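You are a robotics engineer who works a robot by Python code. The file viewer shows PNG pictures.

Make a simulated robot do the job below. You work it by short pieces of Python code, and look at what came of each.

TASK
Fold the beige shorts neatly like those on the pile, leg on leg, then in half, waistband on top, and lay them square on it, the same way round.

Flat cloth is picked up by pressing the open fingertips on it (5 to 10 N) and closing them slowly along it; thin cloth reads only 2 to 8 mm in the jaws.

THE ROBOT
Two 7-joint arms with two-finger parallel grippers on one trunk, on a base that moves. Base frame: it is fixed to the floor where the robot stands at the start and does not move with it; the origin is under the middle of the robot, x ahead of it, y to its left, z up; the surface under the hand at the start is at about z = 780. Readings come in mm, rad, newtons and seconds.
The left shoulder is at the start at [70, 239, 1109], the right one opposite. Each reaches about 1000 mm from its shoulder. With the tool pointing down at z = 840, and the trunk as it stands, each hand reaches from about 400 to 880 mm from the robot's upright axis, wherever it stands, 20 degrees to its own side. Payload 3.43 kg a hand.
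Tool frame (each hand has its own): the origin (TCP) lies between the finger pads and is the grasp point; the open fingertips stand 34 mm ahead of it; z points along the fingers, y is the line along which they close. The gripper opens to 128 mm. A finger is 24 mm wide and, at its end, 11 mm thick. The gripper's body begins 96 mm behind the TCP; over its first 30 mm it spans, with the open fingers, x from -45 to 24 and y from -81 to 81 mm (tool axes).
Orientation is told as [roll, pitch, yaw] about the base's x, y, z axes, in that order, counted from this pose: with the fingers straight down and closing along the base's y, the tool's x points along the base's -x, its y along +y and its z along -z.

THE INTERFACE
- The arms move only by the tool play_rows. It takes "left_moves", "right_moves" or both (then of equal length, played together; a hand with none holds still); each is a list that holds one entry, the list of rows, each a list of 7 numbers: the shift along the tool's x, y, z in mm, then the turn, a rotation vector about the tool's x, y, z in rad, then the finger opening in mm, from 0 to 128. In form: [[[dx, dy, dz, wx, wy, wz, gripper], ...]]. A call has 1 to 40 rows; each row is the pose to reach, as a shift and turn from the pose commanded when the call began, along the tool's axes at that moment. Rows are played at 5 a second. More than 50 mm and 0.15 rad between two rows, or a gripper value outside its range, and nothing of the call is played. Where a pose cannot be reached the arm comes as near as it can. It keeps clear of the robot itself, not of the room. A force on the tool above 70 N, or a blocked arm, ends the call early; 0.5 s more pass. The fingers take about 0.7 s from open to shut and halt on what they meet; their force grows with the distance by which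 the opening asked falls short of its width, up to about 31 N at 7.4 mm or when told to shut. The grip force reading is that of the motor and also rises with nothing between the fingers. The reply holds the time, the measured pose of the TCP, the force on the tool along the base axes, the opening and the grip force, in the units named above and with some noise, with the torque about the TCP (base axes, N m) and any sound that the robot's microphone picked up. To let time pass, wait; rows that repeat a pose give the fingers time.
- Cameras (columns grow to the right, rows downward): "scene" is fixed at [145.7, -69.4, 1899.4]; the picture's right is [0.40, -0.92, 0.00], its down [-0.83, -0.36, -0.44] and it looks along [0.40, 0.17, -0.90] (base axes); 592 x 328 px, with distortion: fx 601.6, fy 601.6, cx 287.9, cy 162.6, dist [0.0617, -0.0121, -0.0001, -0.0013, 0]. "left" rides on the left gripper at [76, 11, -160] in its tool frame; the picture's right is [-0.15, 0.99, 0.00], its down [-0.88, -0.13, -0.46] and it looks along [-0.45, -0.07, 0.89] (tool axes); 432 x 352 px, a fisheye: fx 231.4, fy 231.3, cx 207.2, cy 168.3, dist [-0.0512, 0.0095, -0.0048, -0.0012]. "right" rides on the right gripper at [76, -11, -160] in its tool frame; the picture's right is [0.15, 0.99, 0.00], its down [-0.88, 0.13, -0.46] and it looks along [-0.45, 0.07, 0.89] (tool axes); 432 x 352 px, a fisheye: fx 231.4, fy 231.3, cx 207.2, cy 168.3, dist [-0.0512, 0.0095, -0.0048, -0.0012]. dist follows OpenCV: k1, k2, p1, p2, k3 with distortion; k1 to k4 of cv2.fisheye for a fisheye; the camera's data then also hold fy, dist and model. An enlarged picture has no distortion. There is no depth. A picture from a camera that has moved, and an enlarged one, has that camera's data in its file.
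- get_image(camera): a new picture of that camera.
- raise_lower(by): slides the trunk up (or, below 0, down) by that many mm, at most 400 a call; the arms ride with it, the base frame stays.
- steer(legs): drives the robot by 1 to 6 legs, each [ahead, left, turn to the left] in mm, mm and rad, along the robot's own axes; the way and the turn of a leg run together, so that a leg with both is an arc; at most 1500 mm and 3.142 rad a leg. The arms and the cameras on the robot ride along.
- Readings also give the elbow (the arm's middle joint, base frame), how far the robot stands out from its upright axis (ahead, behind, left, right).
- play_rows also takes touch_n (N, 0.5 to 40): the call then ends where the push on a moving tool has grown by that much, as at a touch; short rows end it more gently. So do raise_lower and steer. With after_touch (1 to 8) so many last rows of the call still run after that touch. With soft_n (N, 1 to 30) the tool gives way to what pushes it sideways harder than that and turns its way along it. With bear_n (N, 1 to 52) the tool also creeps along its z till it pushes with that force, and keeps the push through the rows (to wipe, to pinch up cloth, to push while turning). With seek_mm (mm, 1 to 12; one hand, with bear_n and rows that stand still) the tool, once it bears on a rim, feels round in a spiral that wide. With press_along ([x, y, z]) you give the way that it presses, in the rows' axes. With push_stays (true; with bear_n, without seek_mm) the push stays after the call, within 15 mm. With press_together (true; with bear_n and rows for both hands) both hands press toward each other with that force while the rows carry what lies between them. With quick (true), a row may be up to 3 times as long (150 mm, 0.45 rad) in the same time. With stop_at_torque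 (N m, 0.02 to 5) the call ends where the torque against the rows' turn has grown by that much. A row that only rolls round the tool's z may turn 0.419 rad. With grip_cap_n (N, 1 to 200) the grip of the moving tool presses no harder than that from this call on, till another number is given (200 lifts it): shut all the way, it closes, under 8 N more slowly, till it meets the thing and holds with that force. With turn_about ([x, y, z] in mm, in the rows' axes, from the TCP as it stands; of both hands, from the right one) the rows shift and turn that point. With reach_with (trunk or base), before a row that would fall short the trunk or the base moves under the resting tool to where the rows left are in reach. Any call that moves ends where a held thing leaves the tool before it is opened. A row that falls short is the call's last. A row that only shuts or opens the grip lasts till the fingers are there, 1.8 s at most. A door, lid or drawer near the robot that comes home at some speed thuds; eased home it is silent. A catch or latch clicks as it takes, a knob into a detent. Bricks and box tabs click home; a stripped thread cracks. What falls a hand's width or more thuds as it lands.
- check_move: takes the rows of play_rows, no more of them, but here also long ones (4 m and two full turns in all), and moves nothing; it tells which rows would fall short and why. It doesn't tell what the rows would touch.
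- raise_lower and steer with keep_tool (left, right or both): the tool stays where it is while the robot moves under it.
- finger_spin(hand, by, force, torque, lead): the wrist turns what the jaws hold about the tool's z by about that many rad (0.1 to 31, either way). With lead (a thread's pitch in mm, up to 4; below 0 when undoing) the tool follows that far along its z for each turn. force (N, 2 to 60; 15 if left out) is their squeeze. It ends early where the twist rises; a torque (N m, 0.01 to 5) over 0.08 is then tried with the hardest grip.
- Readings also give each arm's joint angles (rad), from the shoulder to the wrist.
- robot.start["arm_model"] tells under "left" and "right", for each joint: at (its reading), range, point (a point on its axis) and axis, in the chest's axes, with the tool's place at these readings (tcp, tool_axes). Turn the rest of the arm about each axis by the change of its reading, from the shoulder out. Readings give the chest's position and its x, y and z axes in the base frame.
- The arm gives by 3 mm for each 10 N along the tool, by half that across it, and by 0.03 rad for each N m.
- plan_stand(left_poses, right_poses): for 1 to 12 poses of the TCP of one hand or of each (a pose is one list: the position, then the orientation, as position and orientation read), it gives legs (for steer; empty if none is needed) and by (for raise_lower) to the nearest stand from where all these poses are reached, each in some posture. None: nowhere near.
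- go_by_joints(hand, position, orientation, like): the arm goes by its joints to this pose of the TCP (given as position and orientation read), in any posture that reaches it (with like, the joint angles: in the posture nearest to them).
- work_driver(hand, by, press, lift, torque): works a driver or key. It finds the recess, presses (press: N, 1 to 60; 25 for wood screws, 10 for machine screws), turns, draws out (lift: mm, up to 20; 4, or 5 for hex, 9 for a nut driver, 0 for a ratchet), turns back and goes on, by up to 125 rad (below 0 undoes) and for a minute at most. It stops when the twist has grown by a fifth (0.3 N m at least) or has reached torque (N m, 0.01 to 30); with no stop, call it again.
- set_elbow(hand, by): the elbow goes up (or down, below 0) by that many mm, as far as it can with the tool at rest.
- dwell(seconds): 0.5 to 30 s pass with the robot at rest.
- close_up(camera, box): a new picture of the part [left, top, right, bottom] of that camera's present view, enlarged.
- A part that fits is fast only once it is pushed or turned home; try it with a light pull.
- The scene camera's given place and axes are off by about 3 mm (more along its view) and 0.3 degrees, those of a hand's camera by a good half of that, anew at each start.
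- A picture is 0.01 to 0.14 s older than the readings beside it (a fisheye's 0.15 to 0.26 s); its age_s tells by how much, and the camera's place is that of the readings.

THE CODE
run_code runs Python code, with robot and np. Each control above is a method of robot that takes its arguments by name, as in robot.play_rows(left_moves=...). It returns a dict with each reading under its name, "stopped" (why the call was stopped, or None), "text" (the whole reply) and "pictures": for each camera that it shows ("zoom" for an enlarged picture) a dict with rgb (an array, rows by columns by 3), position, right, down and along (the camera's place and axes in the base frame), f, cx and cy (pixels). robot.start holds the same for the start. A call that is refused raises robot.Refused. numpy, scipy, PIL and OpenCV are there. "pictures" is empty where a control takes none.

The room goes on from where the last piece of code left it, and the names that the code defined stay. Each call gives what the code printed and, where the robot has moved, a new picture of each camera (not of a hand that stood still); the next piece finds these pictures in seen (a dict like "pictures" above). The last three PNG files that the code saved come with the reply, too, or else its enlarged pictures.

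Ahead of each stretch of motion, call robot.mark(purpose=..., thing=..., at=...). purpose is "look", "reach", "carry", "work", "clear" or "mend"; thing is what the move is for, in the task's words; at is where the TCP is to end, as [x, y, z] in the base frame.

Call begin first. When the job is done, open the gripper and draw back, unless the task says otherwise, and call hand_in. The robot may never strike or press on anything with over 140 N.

Request:
begin()

```text
The code runs in /workdir/runs/start0.
time: 0.0
left_position: [499.4, 303.6, 1020.5]
left_orientation: [0.0, 0.002, 0.0]
left_ft_force: [0.0, 0.0, 0.0]
left_wrist_torque: [0.0, 0.0, 0.0]
left_finger_gap: 128.0
left_gripper_force: 0.1
left_joint angles: [1.955, 0.997, -1.63, 2.066, 1.878, -1.703, 1.082]
left_elbow: [312.0, 582.0, 1205.0]
right_position: [509.9, -112.9, 1039.7]
right_orientation: [0.0, 0.002, 0.0]
right_ft_force: [0.0, 0.0, 0.0]
right_wrist_torque: [0.0, 0.0, 0.0]
right_finger_gap: 128.0
right_gripper_force: 0.0
right_joint angles: [1.866, 0.56, -1.471, 1.97, -1.241, 1.703, -1.696]
right_elbow: [433.0, -439.0, 1222.0]
trunk travel left (down, up): [-589.0, 351.0]
robot x, y, heading: [4.1, -0.7, -0.003]
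stands out: [560.0, 300.0, 660.0, 510.0]
chest position: [4.3, 0.8, 1108.6]
chest axes: [[1.0, 0.0, -0.0039], [0.0, 1.0, -0.0007], [0.0039, 0.0007, 1.0]]
at 0 s; pictures: scene, right, left
```

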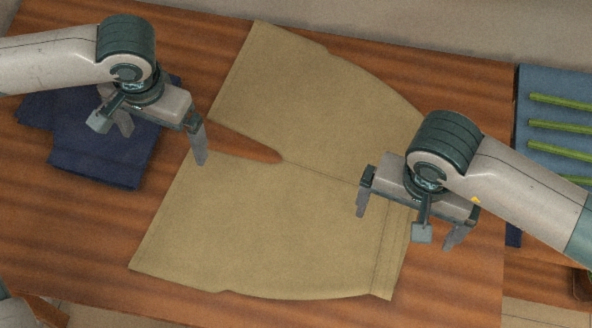

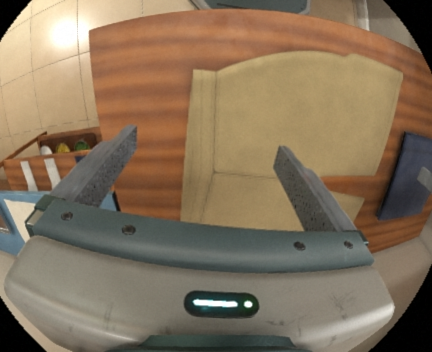

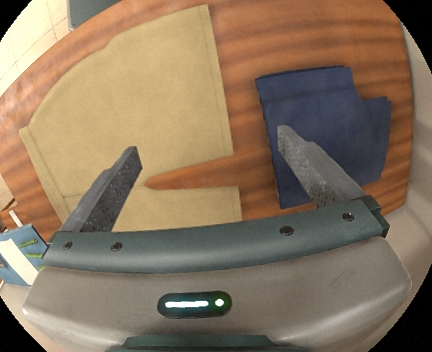

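```python
import cv2
from PIL import Image
print(robot.start.keys())
for k,v in robot.start['pictures'].items():
    print(k,{a:b for a,b in v.items() if a!='rgb'})
print(robot.start['arm_model'])
r1=robot.close_up(camera='scene',box=[0,50,220,210])
r2=robot.close_up(camera='left',box=[230,40,410,230])
r3=robot.close_up(camera='scene',box=[110,0,470,328])
for i,r in enumerate([r1,r2,r3]):
    z=r['pictures']['zoom']; print(z['rgb'].shape,{a:b for a,b in z.items() if a!='rgb'})
    Image.fromarray(z['rgb']).save(f'z{i}.png')
```

```text
dict_keys(['stopped', 'text', 'time', 'left_position', 'left_orientation', 'left_ft_force', 'left_wrist_torque', 'left_finger_gap', 'left_gripper_force', 'left_joint angles', 'left_elbow', 'right_position', 'right_orientation', 'right_ft_force', 'right_wrist_torque', 'right_finger_gap', 'right_gripper_force', 'right_joint angles', 'right_elbow', 'trunk travel left (down, up)', 'robot x, y, heading', 'stands out', 'chest position', 'chest axes', 'pictures', 'arm_model'])
scene {'position': array([ 145.7,  -69.4, 1899.4]), 'right': array([ 0.3968, -0.9179,  0.    ]), 'down': array([-0.8264, -0.3572, -0.4353]), 'along': array([ 0.3996,  0.1727, -0.9003]), 'f': 601.6, 'cx': 287.9, 'cy': 162.6, 'fy': 601.6, 'dist': array([ 0.0617, -0.0121, -0.0001, -0.0013,  0.    ]), 'model': 'radial', 'age_s': 0.042}
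right {'position': array([ 434.7, -124.7, 1199.1]), 'right': array([-0.1449,  0.9895,  0.0014]), 'down': array([0.8817, 0.1285, 0.4541]), 'along': array([ 0.4491,  0.0671, -0.891 ]), 'f': 231.4, 'cx': 207.2, 'cy': 168.3, 'fy': 231.3, 'dist': array([-0.0512,  0.0095, -0.0048, -0.0012]), 'model': 'fisheye', 'age_s': 0.238}
left {'position': array([ 423.8,  315.6, 1179.7]), 'right': array([0.1475, 0.9891, 0.0022]), 'down': array([ 0.8812, -0.1325,  0.4538]), 'along': array([ 0.4492, -0.065 , -0.8911]), 'f': 231.4, 'cx': 207.2, 'cy': 168.3, 'fy': 231.3, 'dist': array([-0.0512,  0.0095, -0.0048, -0.0012]), 'model': 'fisheye', 'age_s': 0.228}
{'left': {'at': [1.95547, 0.99693, -1.62979, 2.06577, 1.87797, -1.70292, 1.0828], 'range': [[-1.15192, 2.96706], [-0.40143, 2.56563], [-2.56563, 2.56563], [0.03491, 2.51327], [-2.86234, 2.86234], [-2.00713, 2.00713], [-3.00197, 3.00197]], 'point': [[65.7, 162.5, 0.7], [65.7, 238.6, 0.8], [130.3, 346.5, 27.3], [307.0, 580.6, 97.7], [383.7, 502.0, 122.1], [489.9, 301.5, 152.5], [490.2, 301.6, 97.5]], 'axis': [[0.0, -1.0, -0.0007], [-0.3788, -0.0007, 0.9255], [-0.5024, -0.8397, -0.2063], [0.3324, 0.0327, -0.9426], [-0.4637, 0.8759, -0.1331], [-0.8833, -0.4687, -0.0069], [-0.0068, -0.002, 1.0]], 'slides': [False, False, False, False, False, False, False], 'tcp': [491.5, 302.0, -83.5], 'tool_axes': [[-1.0, 0.0002, -0.0068], [0.0001, 1.0, 0.002], [0.0068, 0.002, -1.0]]}, 'right': {'at': [1.86541, 0.5599, -1.47114, 1.96978, -1.2411, 1.70431, -1.69646], 'range': [[-1.15192, 2.96706], [-0.40143, 2.56563], [-2.56563, 2.56563], [0.03491, 2.51327], [-2.86234, 2.86234], [-2.00713, 2.00713], [-3.00197, 3.00197]], 'point': [[65.7, -164.1, 0.5], [65.7, -240.3, 0.4], [169.8, -308.5, 32.4], [428.2, -440.3, 115.2], [471.9, -339.7, 140.4], [500.2, -114.7, 171.2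], [500.6, -114.7, 116.2]], 'axis': [[0.0, -1.0, -0.0007], [0.294, 0.0007, -0.9558], [0.8099, -0.5312, 0.2487], [-0.343, -0.0849, 0.9355], [0.1238, 0.9831, 0.1347], [-0.992, 0.1258, -0.0063], [0.0065, 0.0008, -1.0]], 'slides': [False, False, False, False, False, False, False], 'tcp': [501.8, -114.5, -64.8], 'tool_axes': [[-1.0, 0.0005, -0.0065], [0.0005, 1.0, 0.0008], [0.0065, 0.0008, -1.0]]}}
(328, 592, 3) {'position': array([ 145.7,  -69.4, 1899.4]), 'right': array([ 0.3968, -0.9179,  0.    ]), 'down': array([-0.8264, -0.3572, -0.4353]), 'along': array([ 0.3996,  0.1727, -0.9003]), 'f': 1237.1, 'cx': 621.7, 'cy': 230.8, 'age_s': 0.042}
(432, 432, 3) {'position': array([ 423.8,  315.6, 1179.7]), 'right': array([0.1475, 0.9891, 0.0022]), 'down': array([ 0.8812, -0.1325,  0.4538]), 'along': array([ 0.4492, -0.065 , -0.8911]), 'f': 274.8, 'cx': -27.6, 'cy': 304.2, 'age_s': 0.228}
(328, 592, 3) {'position': array([ 145.7,  -69.4, 1899.4]), 'right': array([ 0.3968, -0.9179,  0.    ]), 'down': array([-0.8264, -0.3572, -0.4353]), 'along': array([ 0.3996,  0.1727, -0.9003]), 'f': 604.5, 'cx': 293.6, 'cy': 162.6, 'age_s': 0.042}
at 0 s; pictures: z0.png, z1.png, z2.png
```

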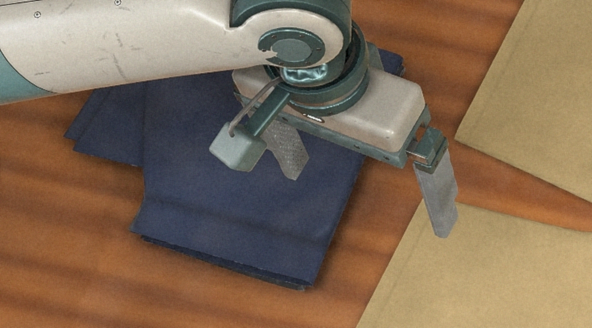

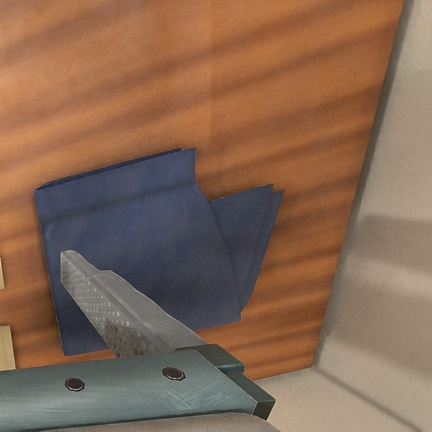

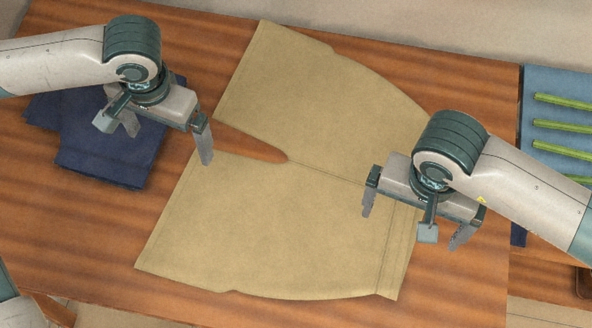

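```python
def proj(c,P):
    P=np.asarray(P,float); d=P-c['position']
    X=d@c['right'];Y=d@c['down'];Z=d@c['along']
    m=c.get('model'); fy=c.get('fy',c['f'])
    if m=='fisheye':
        r=np.hypot(X,Y); th=np.arctan2(r,Z); k=c['dist']
        td=th*(1+k[0]*th**2+k[1]*th**4+k[2]*th**6+k[3]*th**8)
        s=td/np.maximum(r,1e-9); x=X*s;y=Y*s
        x=np.where(th>1.45,1e3,x)
    else:
        x=X/Z;y=Y/Z
        if m=='radial':
            k1,k2,p1,p2,k3=c['dist']; r2=x*x+y*y; g=1+k1*r2+k2*r2**2+k3*r2**3
            x,y=x*g+2*p1*x*y+p2*(r2+2*x*x), y*g+p1*(r2+2*y*y)+2*p2*x*y
    return np.stack([c['f']*x+c['cx'],fy*y+c['cy']],-1)
def ray(c,u,v):
    K=np.array([[c['f'],0,c['cx']],[0,c.get('fy',c['f']),c['cy']],[0,0,1.]])
    p=np.array([[[u,v]]],float); m=c.get('model')
    if m=='fisheye': q=cv2.fisheye.undistortPoints(p,K,np.array(c['dist'],float))[0,0]
    elif m=='radial': q=cv2.undistortPoints(p,K,np.array(c['dist'],float))[0,0]
    else: q=[(u-c['cx'])/c['f'],(v-c['cy'])/c['f']]
    d=c['right']*q[0]+c['down']*q[1]+c['along']; return d/np.linalg.norm(d)
def unproj(c,u,v,z=780):
    d=ray(c,u,v); t=(z-c['position'][2])/d[2]; return c['position']+t*d
def ortho(c,xr=(250,1000),yr=(-400,700),z=780,s=1.0,grid=True,step=50):
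    # image up = +x ; image left = +y
    xs=np.arange(xr[1],xr[0],-1/s); ys=np.arange(yr[1],yr[0],-1/s)
    Y,X=np.meshgrid(ys,xs); P=np.stack([X,Y,np.full_like(X,z)],-1)
    uv=proj(c,P).astype(np.float32)
    im=cv2.remap(c['rgb'],uv[...,0],uv[...,1],cv2.INTER_CUBIC)
    if grid:
        ov=im.copy()
        for x in range(int(np.ceil(xr[0]/step)*step),int(xr[1]),step):
            r=int(round((xr[1]-x)*s)); cv2.line(ov,(0,r),(im.shape[1],r),(255,255,255),1)
        for y in range(int(np.ceil(yr[0]/step)*step),int(yr[1]),step):
            q=int(round((yr[1]-y)*s)); cv2.line(ov,(q,0),(q,im.shape[0]),(255,255,255),1)
        im=cv2.addWeighted(im,0.8,ov,0.2,0)
        for x in range(int(np.ceil(xr[0]/step)*step),int(xr[1]),step):
            r=int(round((xr[1]-x)*s)); cv2.putText(im,str(x),(2,r-2),0,0.4,(255,255,0),1)
        for y in range(int(np.ceil(yr[0]/step)*step),int(yr[1]),step):
            q=int(round((yr[1]-y)*s)); cv2.putText(im,str(y),(q+1,12),0,0.4,(0,255,255),1)
    return im
def save(im,n): Image.fromarray(im).save(n)
S=robot.start['pictures']
for k in S: save(ortho(S[k],xr=(200,1000),yr=(-400,750)),f'o_{k}.png')
```

```text
at 0 s; pictures: o_scene.png, o_right.png, o_left.png
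```

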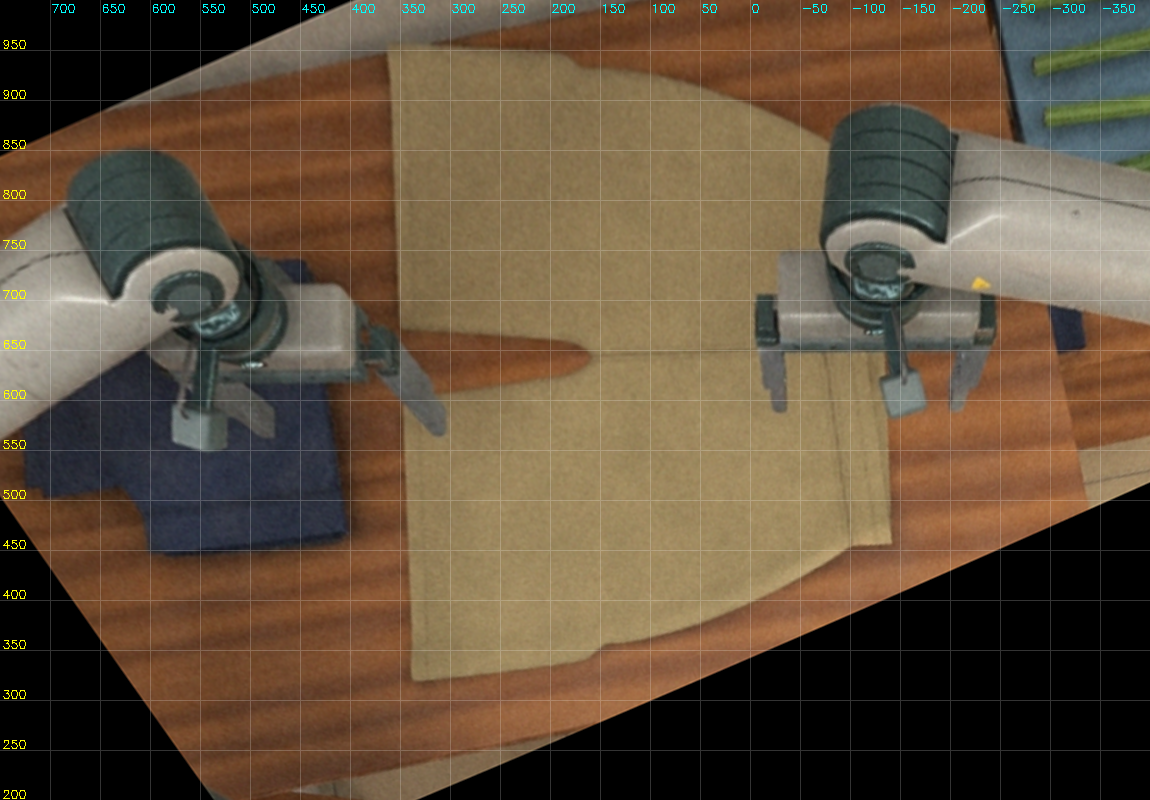

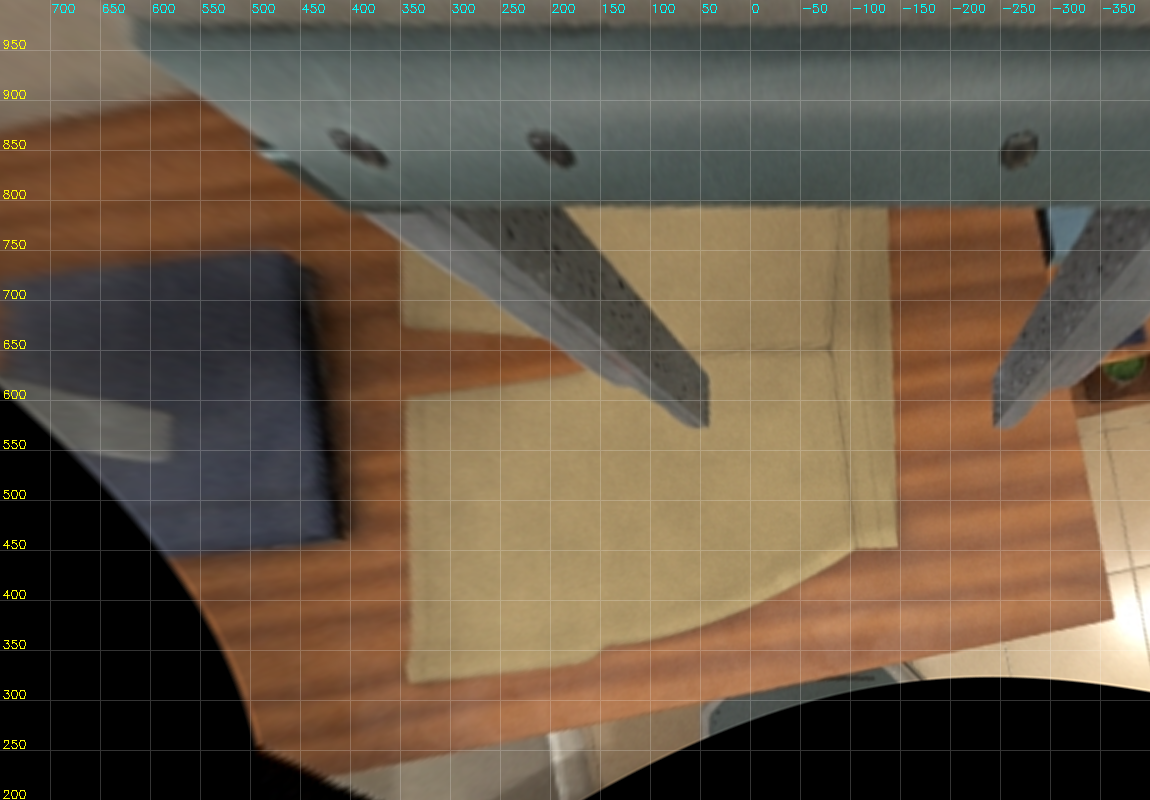

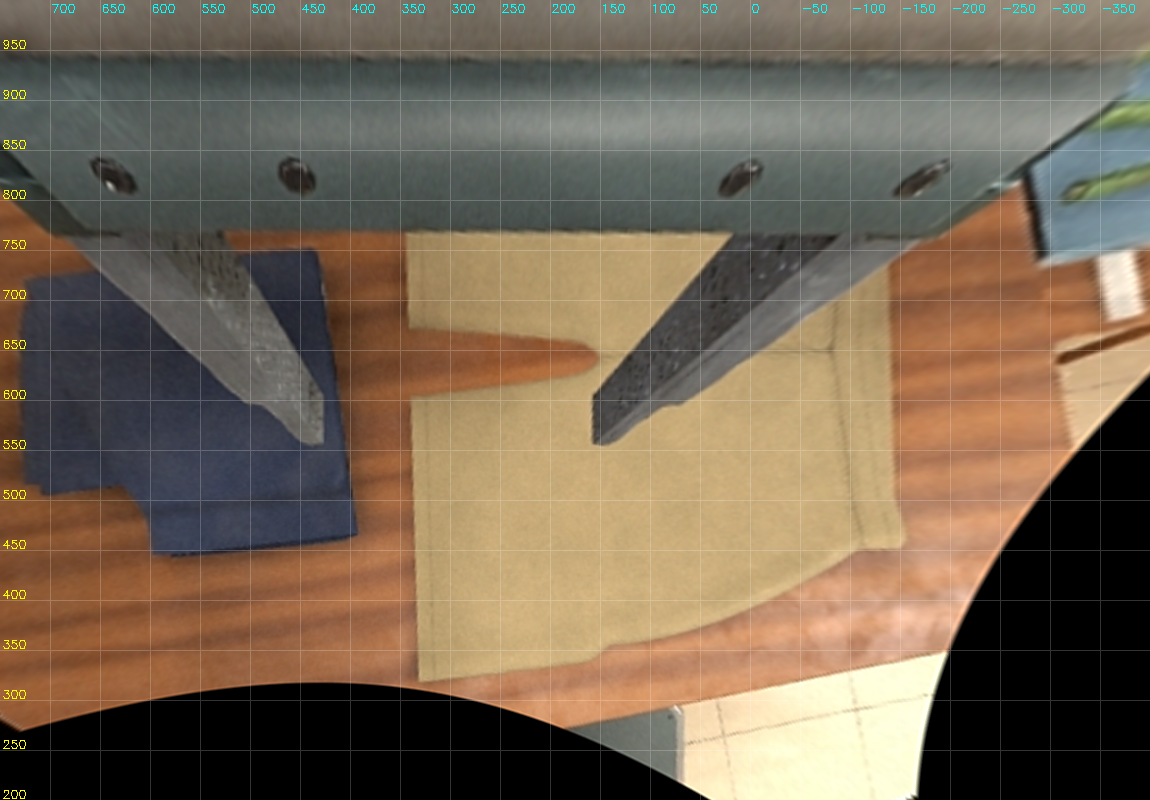

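```python
Z={}
def zoom(cam,box,name=None,up=2):
    z=robot.close_up(camera=cam,box=box)['pictures']['zoom']
    if name:
        Z[name]=z
        im=cv2.resize(z['rgb'],None,fx=up,fy=up,interpolation=cv2.INTER_CUBIC)
        save(im,name+'.png')
    return z
def bright(im,g=0.6): return (255*(im/255.)**g).astype(np.uint8)
for n,(c,b) in {'p1':('scene',[40,135,160,200]),'p2':('scene',[5,80,95,150]),'p3':('right',[365,120,432,230])}.items():
    z=zoom(c,b,n); save(cv2.resize(bright(z['rgb']),None,fx=2,fy=2,interpolation=cv2.INTER_CUBIC),n+'.png')
```

```text
at 0 s; pictures: p1.png, p2.png, p3.png
```

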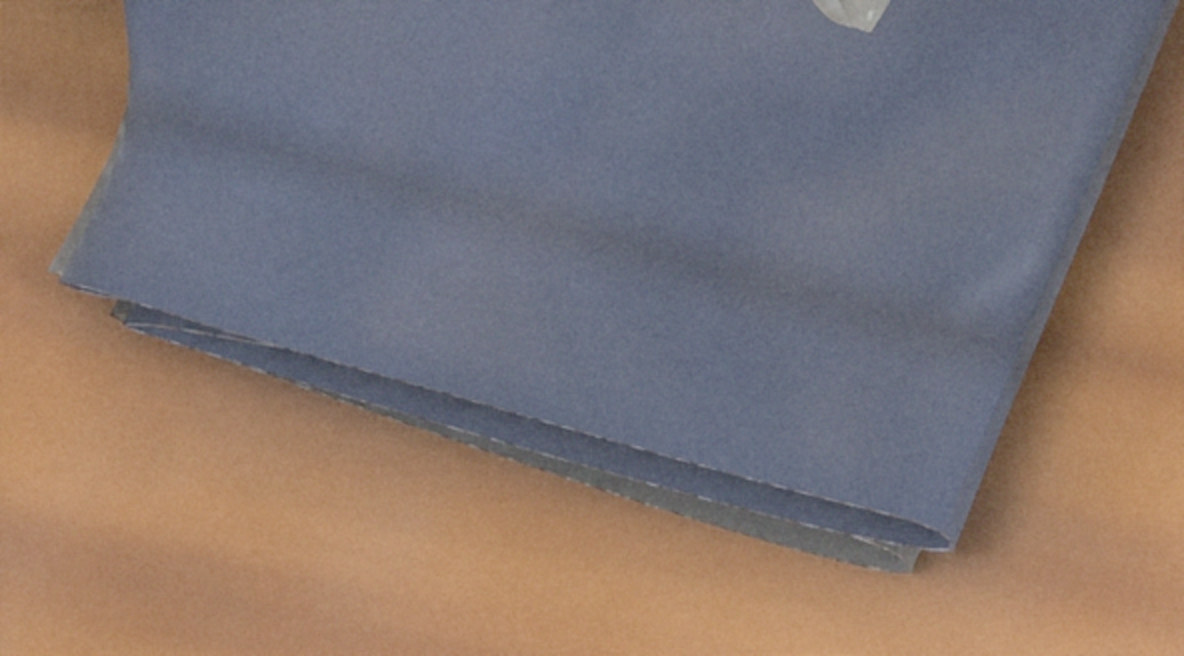

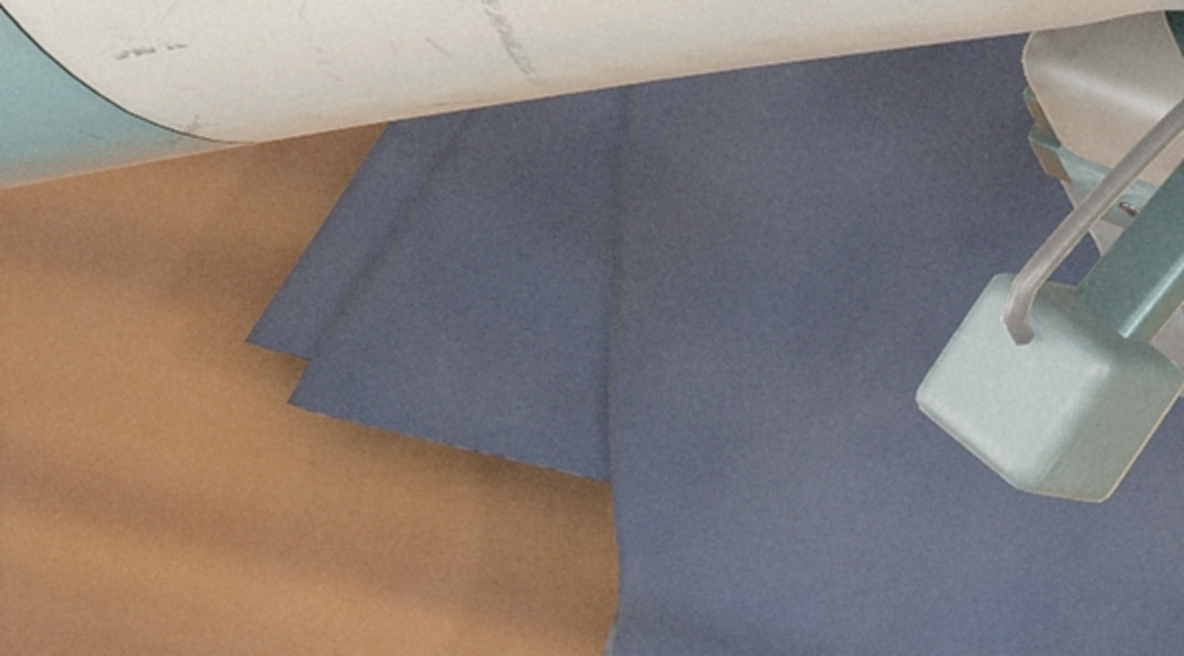

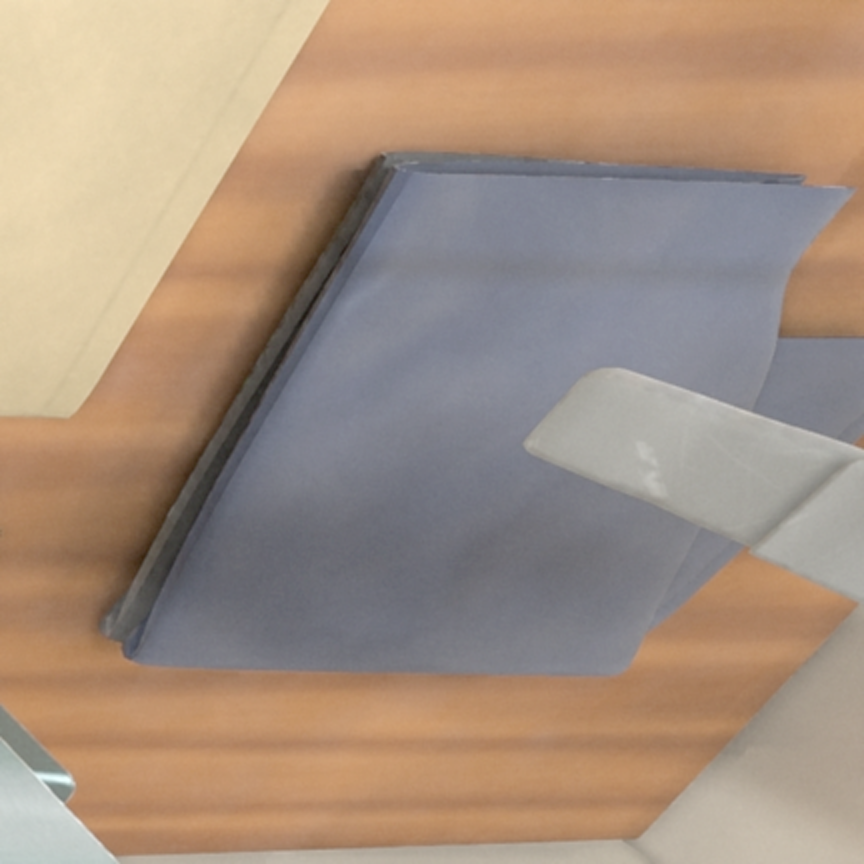

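```python
for n,(c,b) in {'p4':('left',[245,55,325,125]),'p5':('left',[325,55,405,135]),'p6':('left',[255,130,400,225])}.items():
    z=zoom(c,b,n); save(cv2.resize(bright(z['rgb']),None,fx=2,fy=2,interpolation=cv2.INTER_CUBIC),n+'.png')
```

```text
at 0 s; pictures: p4.png, p5.png, p6.png
```

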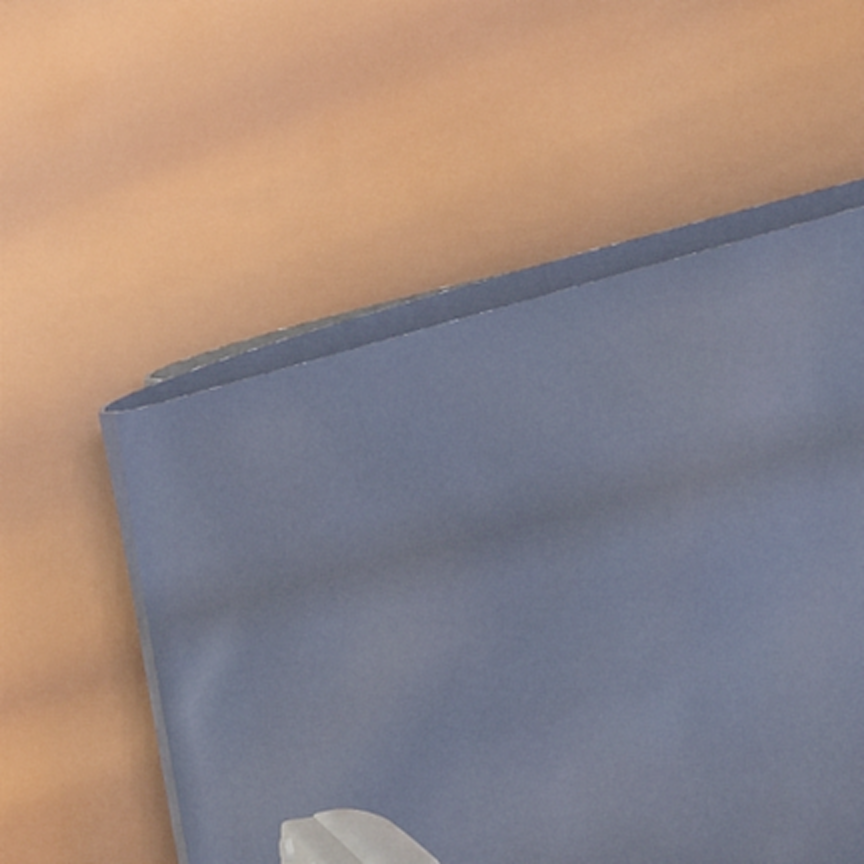

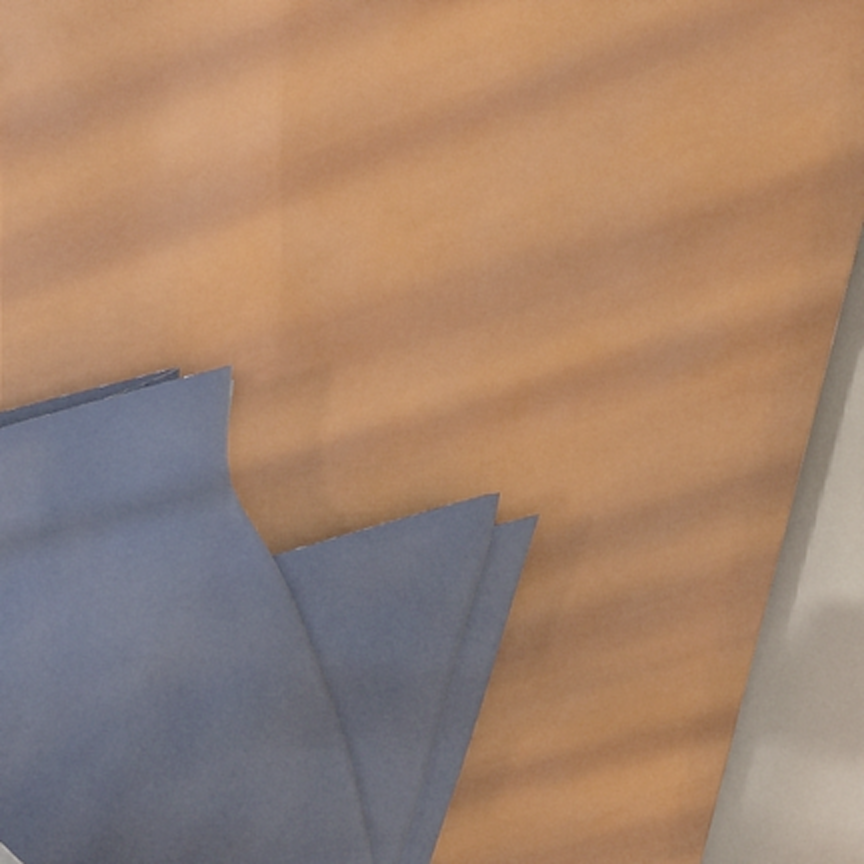

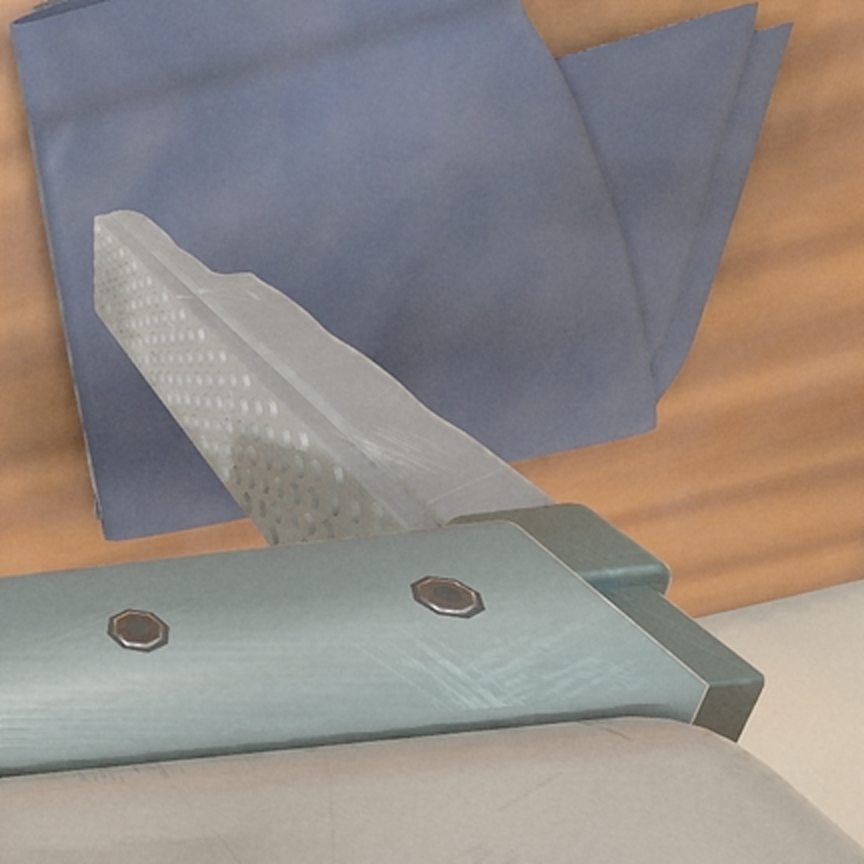

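```python
def tri(obs):
    A=np.zeros((3,3));b=np.zeros(3);R=[]
    for c,u,v in obs:
        d=ray(c,u,v);M=np.eye(3)-np.outer(d,d);A+=M;b+=M@c['position'];R.append((M,c['position']))
    p=np.linalg.solve(A,b); return p,[round(float(np.linalg.norm(M@(p-o))),1) for M,o in R]
np.set_printoptions(precision=1,suppress=True)
def zz(n,u,v): return (Z[n],u/2-.25,v/2-.25)
for n,o in {'A':[zz('p1',955,550),zz('p4',102,412),zz('p3',398,168)],'B':[zz('p1',55,270),zz('p5',231,366),zz('p3',853,187)],
 'C':[zz('p2',289,403),zz('p5',499,493)],'D':[zz('p2',246,341),zz('p5',538,515)],'E':[zz('p3',130,660),zz('p6',105,540)],'F':[zz('p3',628,675),zz('p6',657,428)]}.items():
    print(n,*tri(o))
for n,(c,b) in {'s1':('scene',[110,200,300,310]),'s2':('scene',[190,5,380,115]),'s3':('scene',[290,200,480,310])}.items():
    z=zoom(c,b,n)
```

```text
A [463.2 390.7 800.9] [2.8, 2.2, 0.9]
B [443.5 586.6 801.4] [2.1, 2.7, 0.9]
C [502.6 704.1 784.4] [2.3, 2.3]
D [513.2 723.7 782.3] [2.5, 2.5]
E [726.6 425.  811.3] [0.2, 0.2]
F [695.5 693.4 814.3] [0.1, 0.1]
at 0 s; pictures: s1.png, s2.png, s3.png
```

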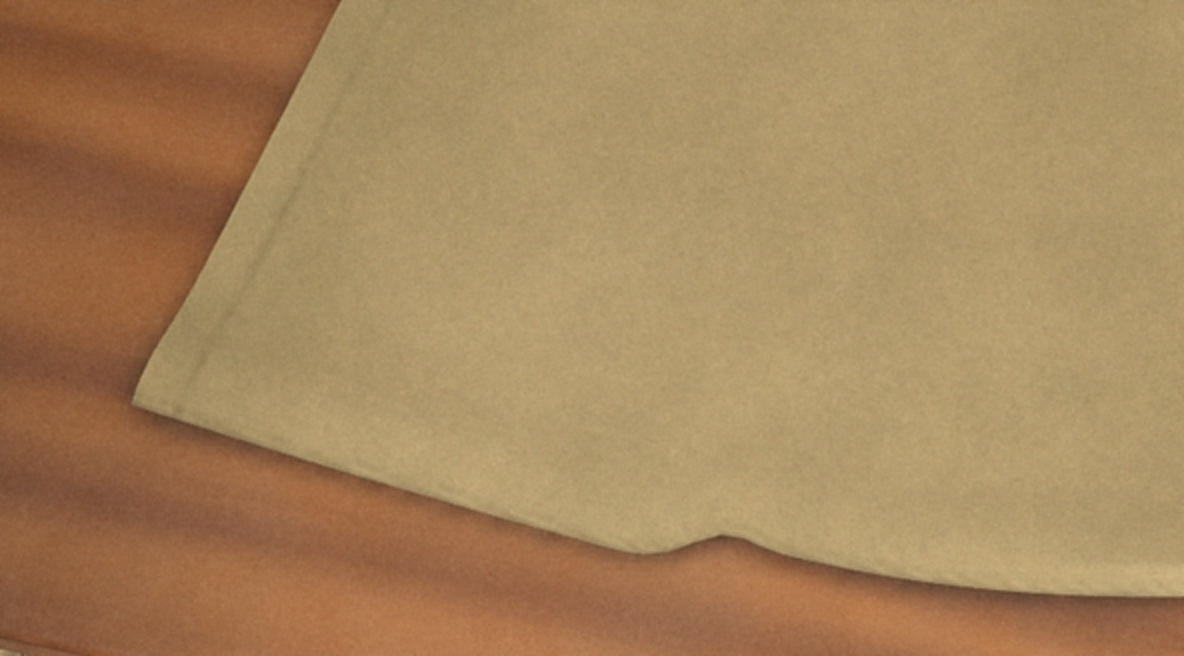

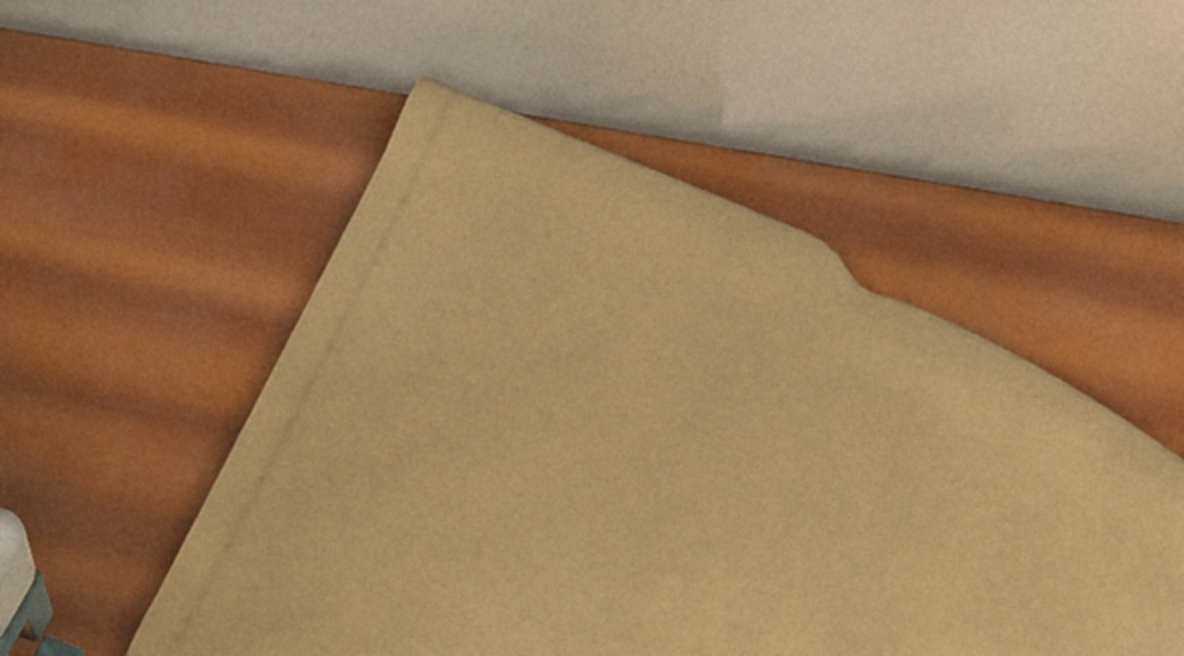

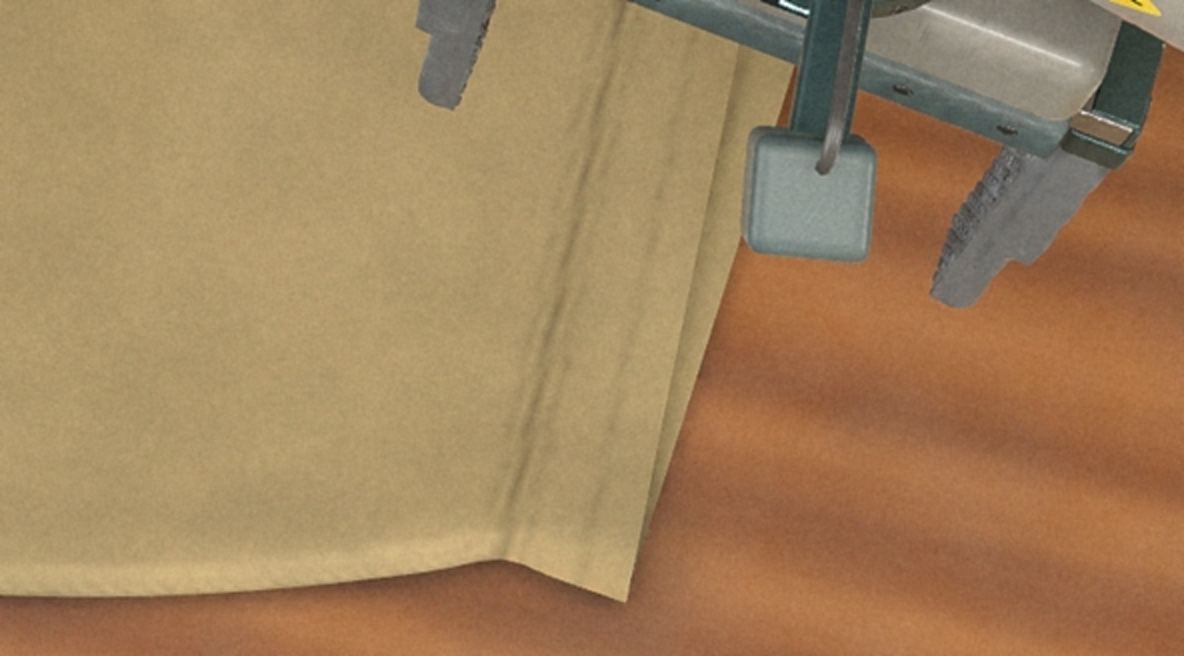

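```python
for n,(c,b) in {'w1':('left',[380,170,432,260]),'w2':('right',[385,200,432,290]),'w3':('right',[170,0,340,80])}.items():
    z=zoom(c,b,n); save(cv2.resize(z['rgb'],None,fx=2,fy=2,interpolation=cv2.INTER_CUBIC),n+'.png')
```

```text
at 0 s; pictures: w1.png, w2.png, w3.png
```

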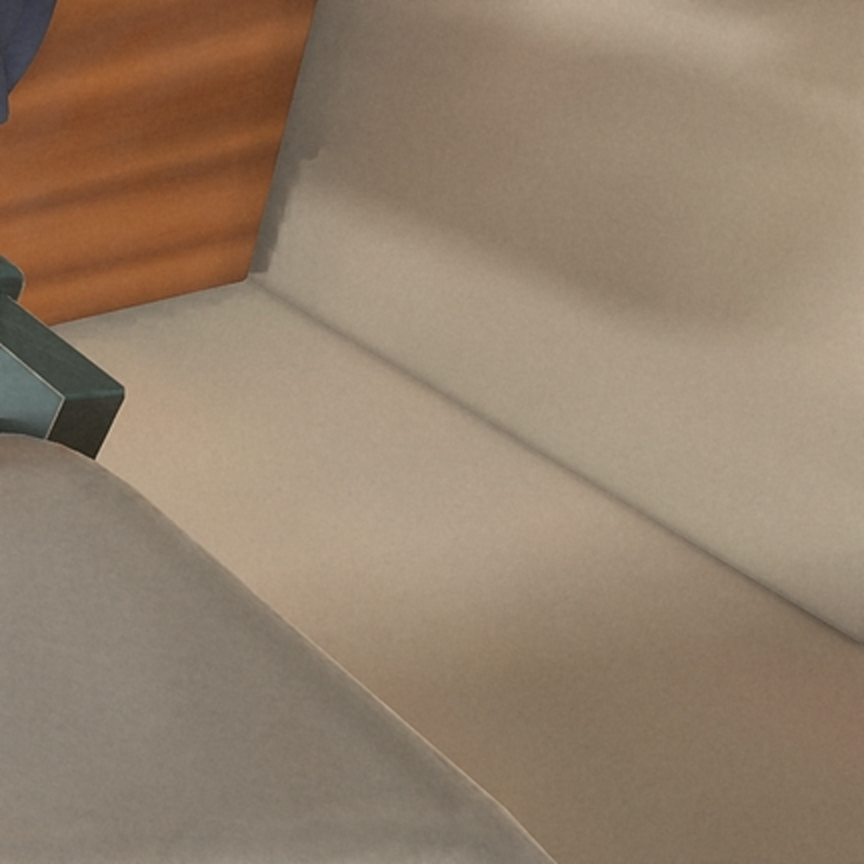

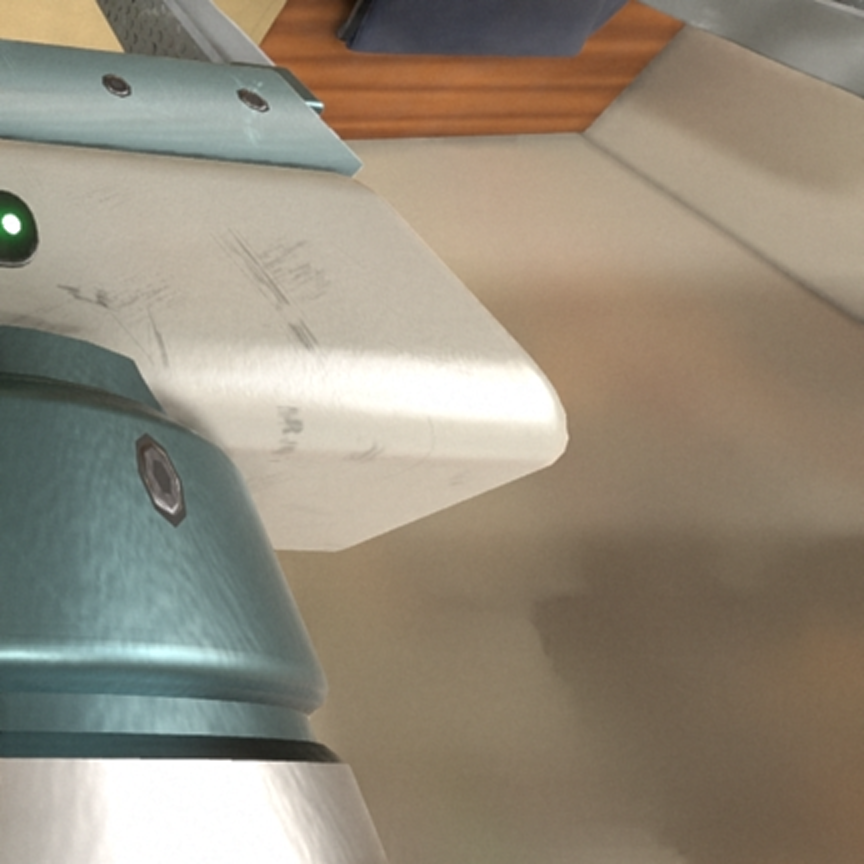

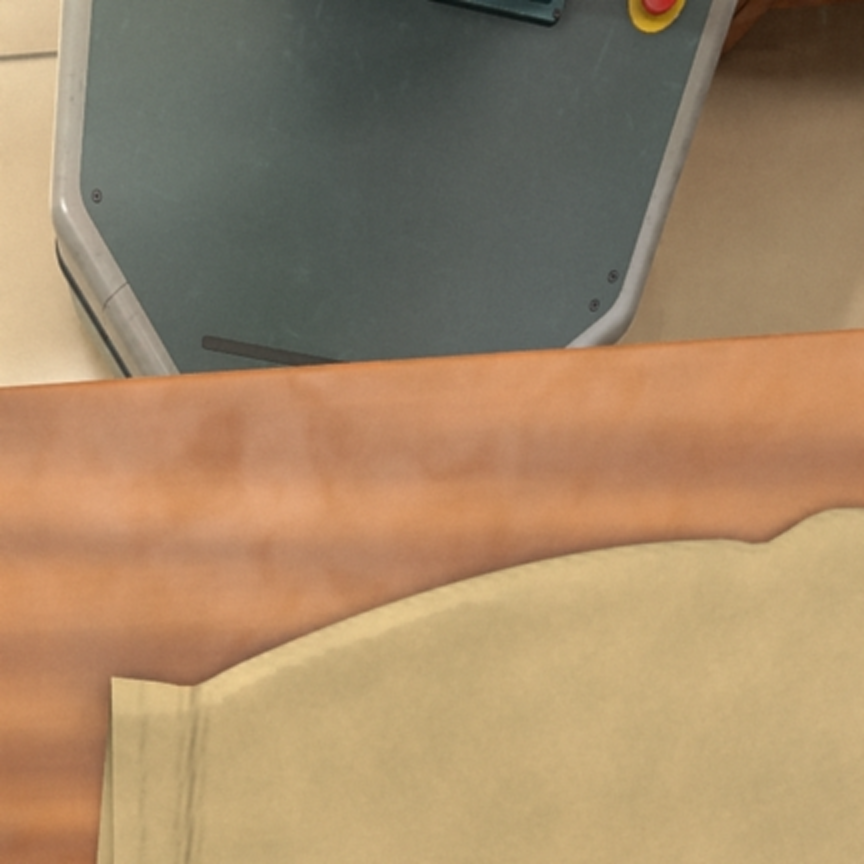

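```python
print('table corner',tri([zz('w1',247,279),zz('w2',583,132)]))
print(unproj(*zz('w1',247,279)),unproj(*zz('w2',583,132)))
def hdir(o):
    d=ray(*o); return d[:2]/np.linalg.norm(d[:2])
for a,b in [((860,642),(860,322)),((560,462),(700,213))]:
    d1=hdir(zz('w1',*a)); d2=hdir(zz('w2',*b))
    p1=Z['w1']['position'][:2];p2=Z['w2']['position'][:2]
    t=np.linalg.solve(np.c_[d1,-d2],p2-p1); print('wall corner',p1+t[0]*d1)
print('back edge',unproj(*zz('s2',0,28)),unproj(*zz('s2',1184,222)))
print('front edge',unproj(*zz('w3',0,387)),unproj(*zz('w3',864,329)))
print('near hem outer',unproj(*zz('s1',133,403),783),'far hem outer',unproj(*zz('s2',421,76),783),'near waist',tri([zz('s3',627,602),zz('w3',112,677)]))
print('base',unproj(*zz('w3',57,215),300),unproj(*zz('w3',630,325),300),unproj(*zz('w3',557,25),300))
for n,(c,b) in {'s4':('scene',[180,95,320,185]),'s5':('right',[170,130,260,230]),'s6':('scene',[0,250,140,328])}.items():
    z=zoom(c,b,n)
```

```text
table corner (array([844.1, 885.1, 781.8]), [0.6, 0.6])
[846.9 888.4 780. ] [845.  888.3 780. ]
wall corner [858.3 904.9]
wall corner [853.7 899.6]
back edge [913.3 523.1 780. ] [1009.3   65.   780. ]
front edge [ 349.8 -205.9  780. ] [278.9 146.9 780. ]
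near hem outer [318.6 334.9 783. ] far hem outer [955.2 360.3 783. ] near waist (array([ 453.6, -143.5,  791.6]), [1.7, 1.7])
base [ 131.  -257.2  300. ] [128.2 251.1 300. ] [-33.8 120.  300. ]
at 0 s; pictures: s4.png, s5.png, s6.png
```

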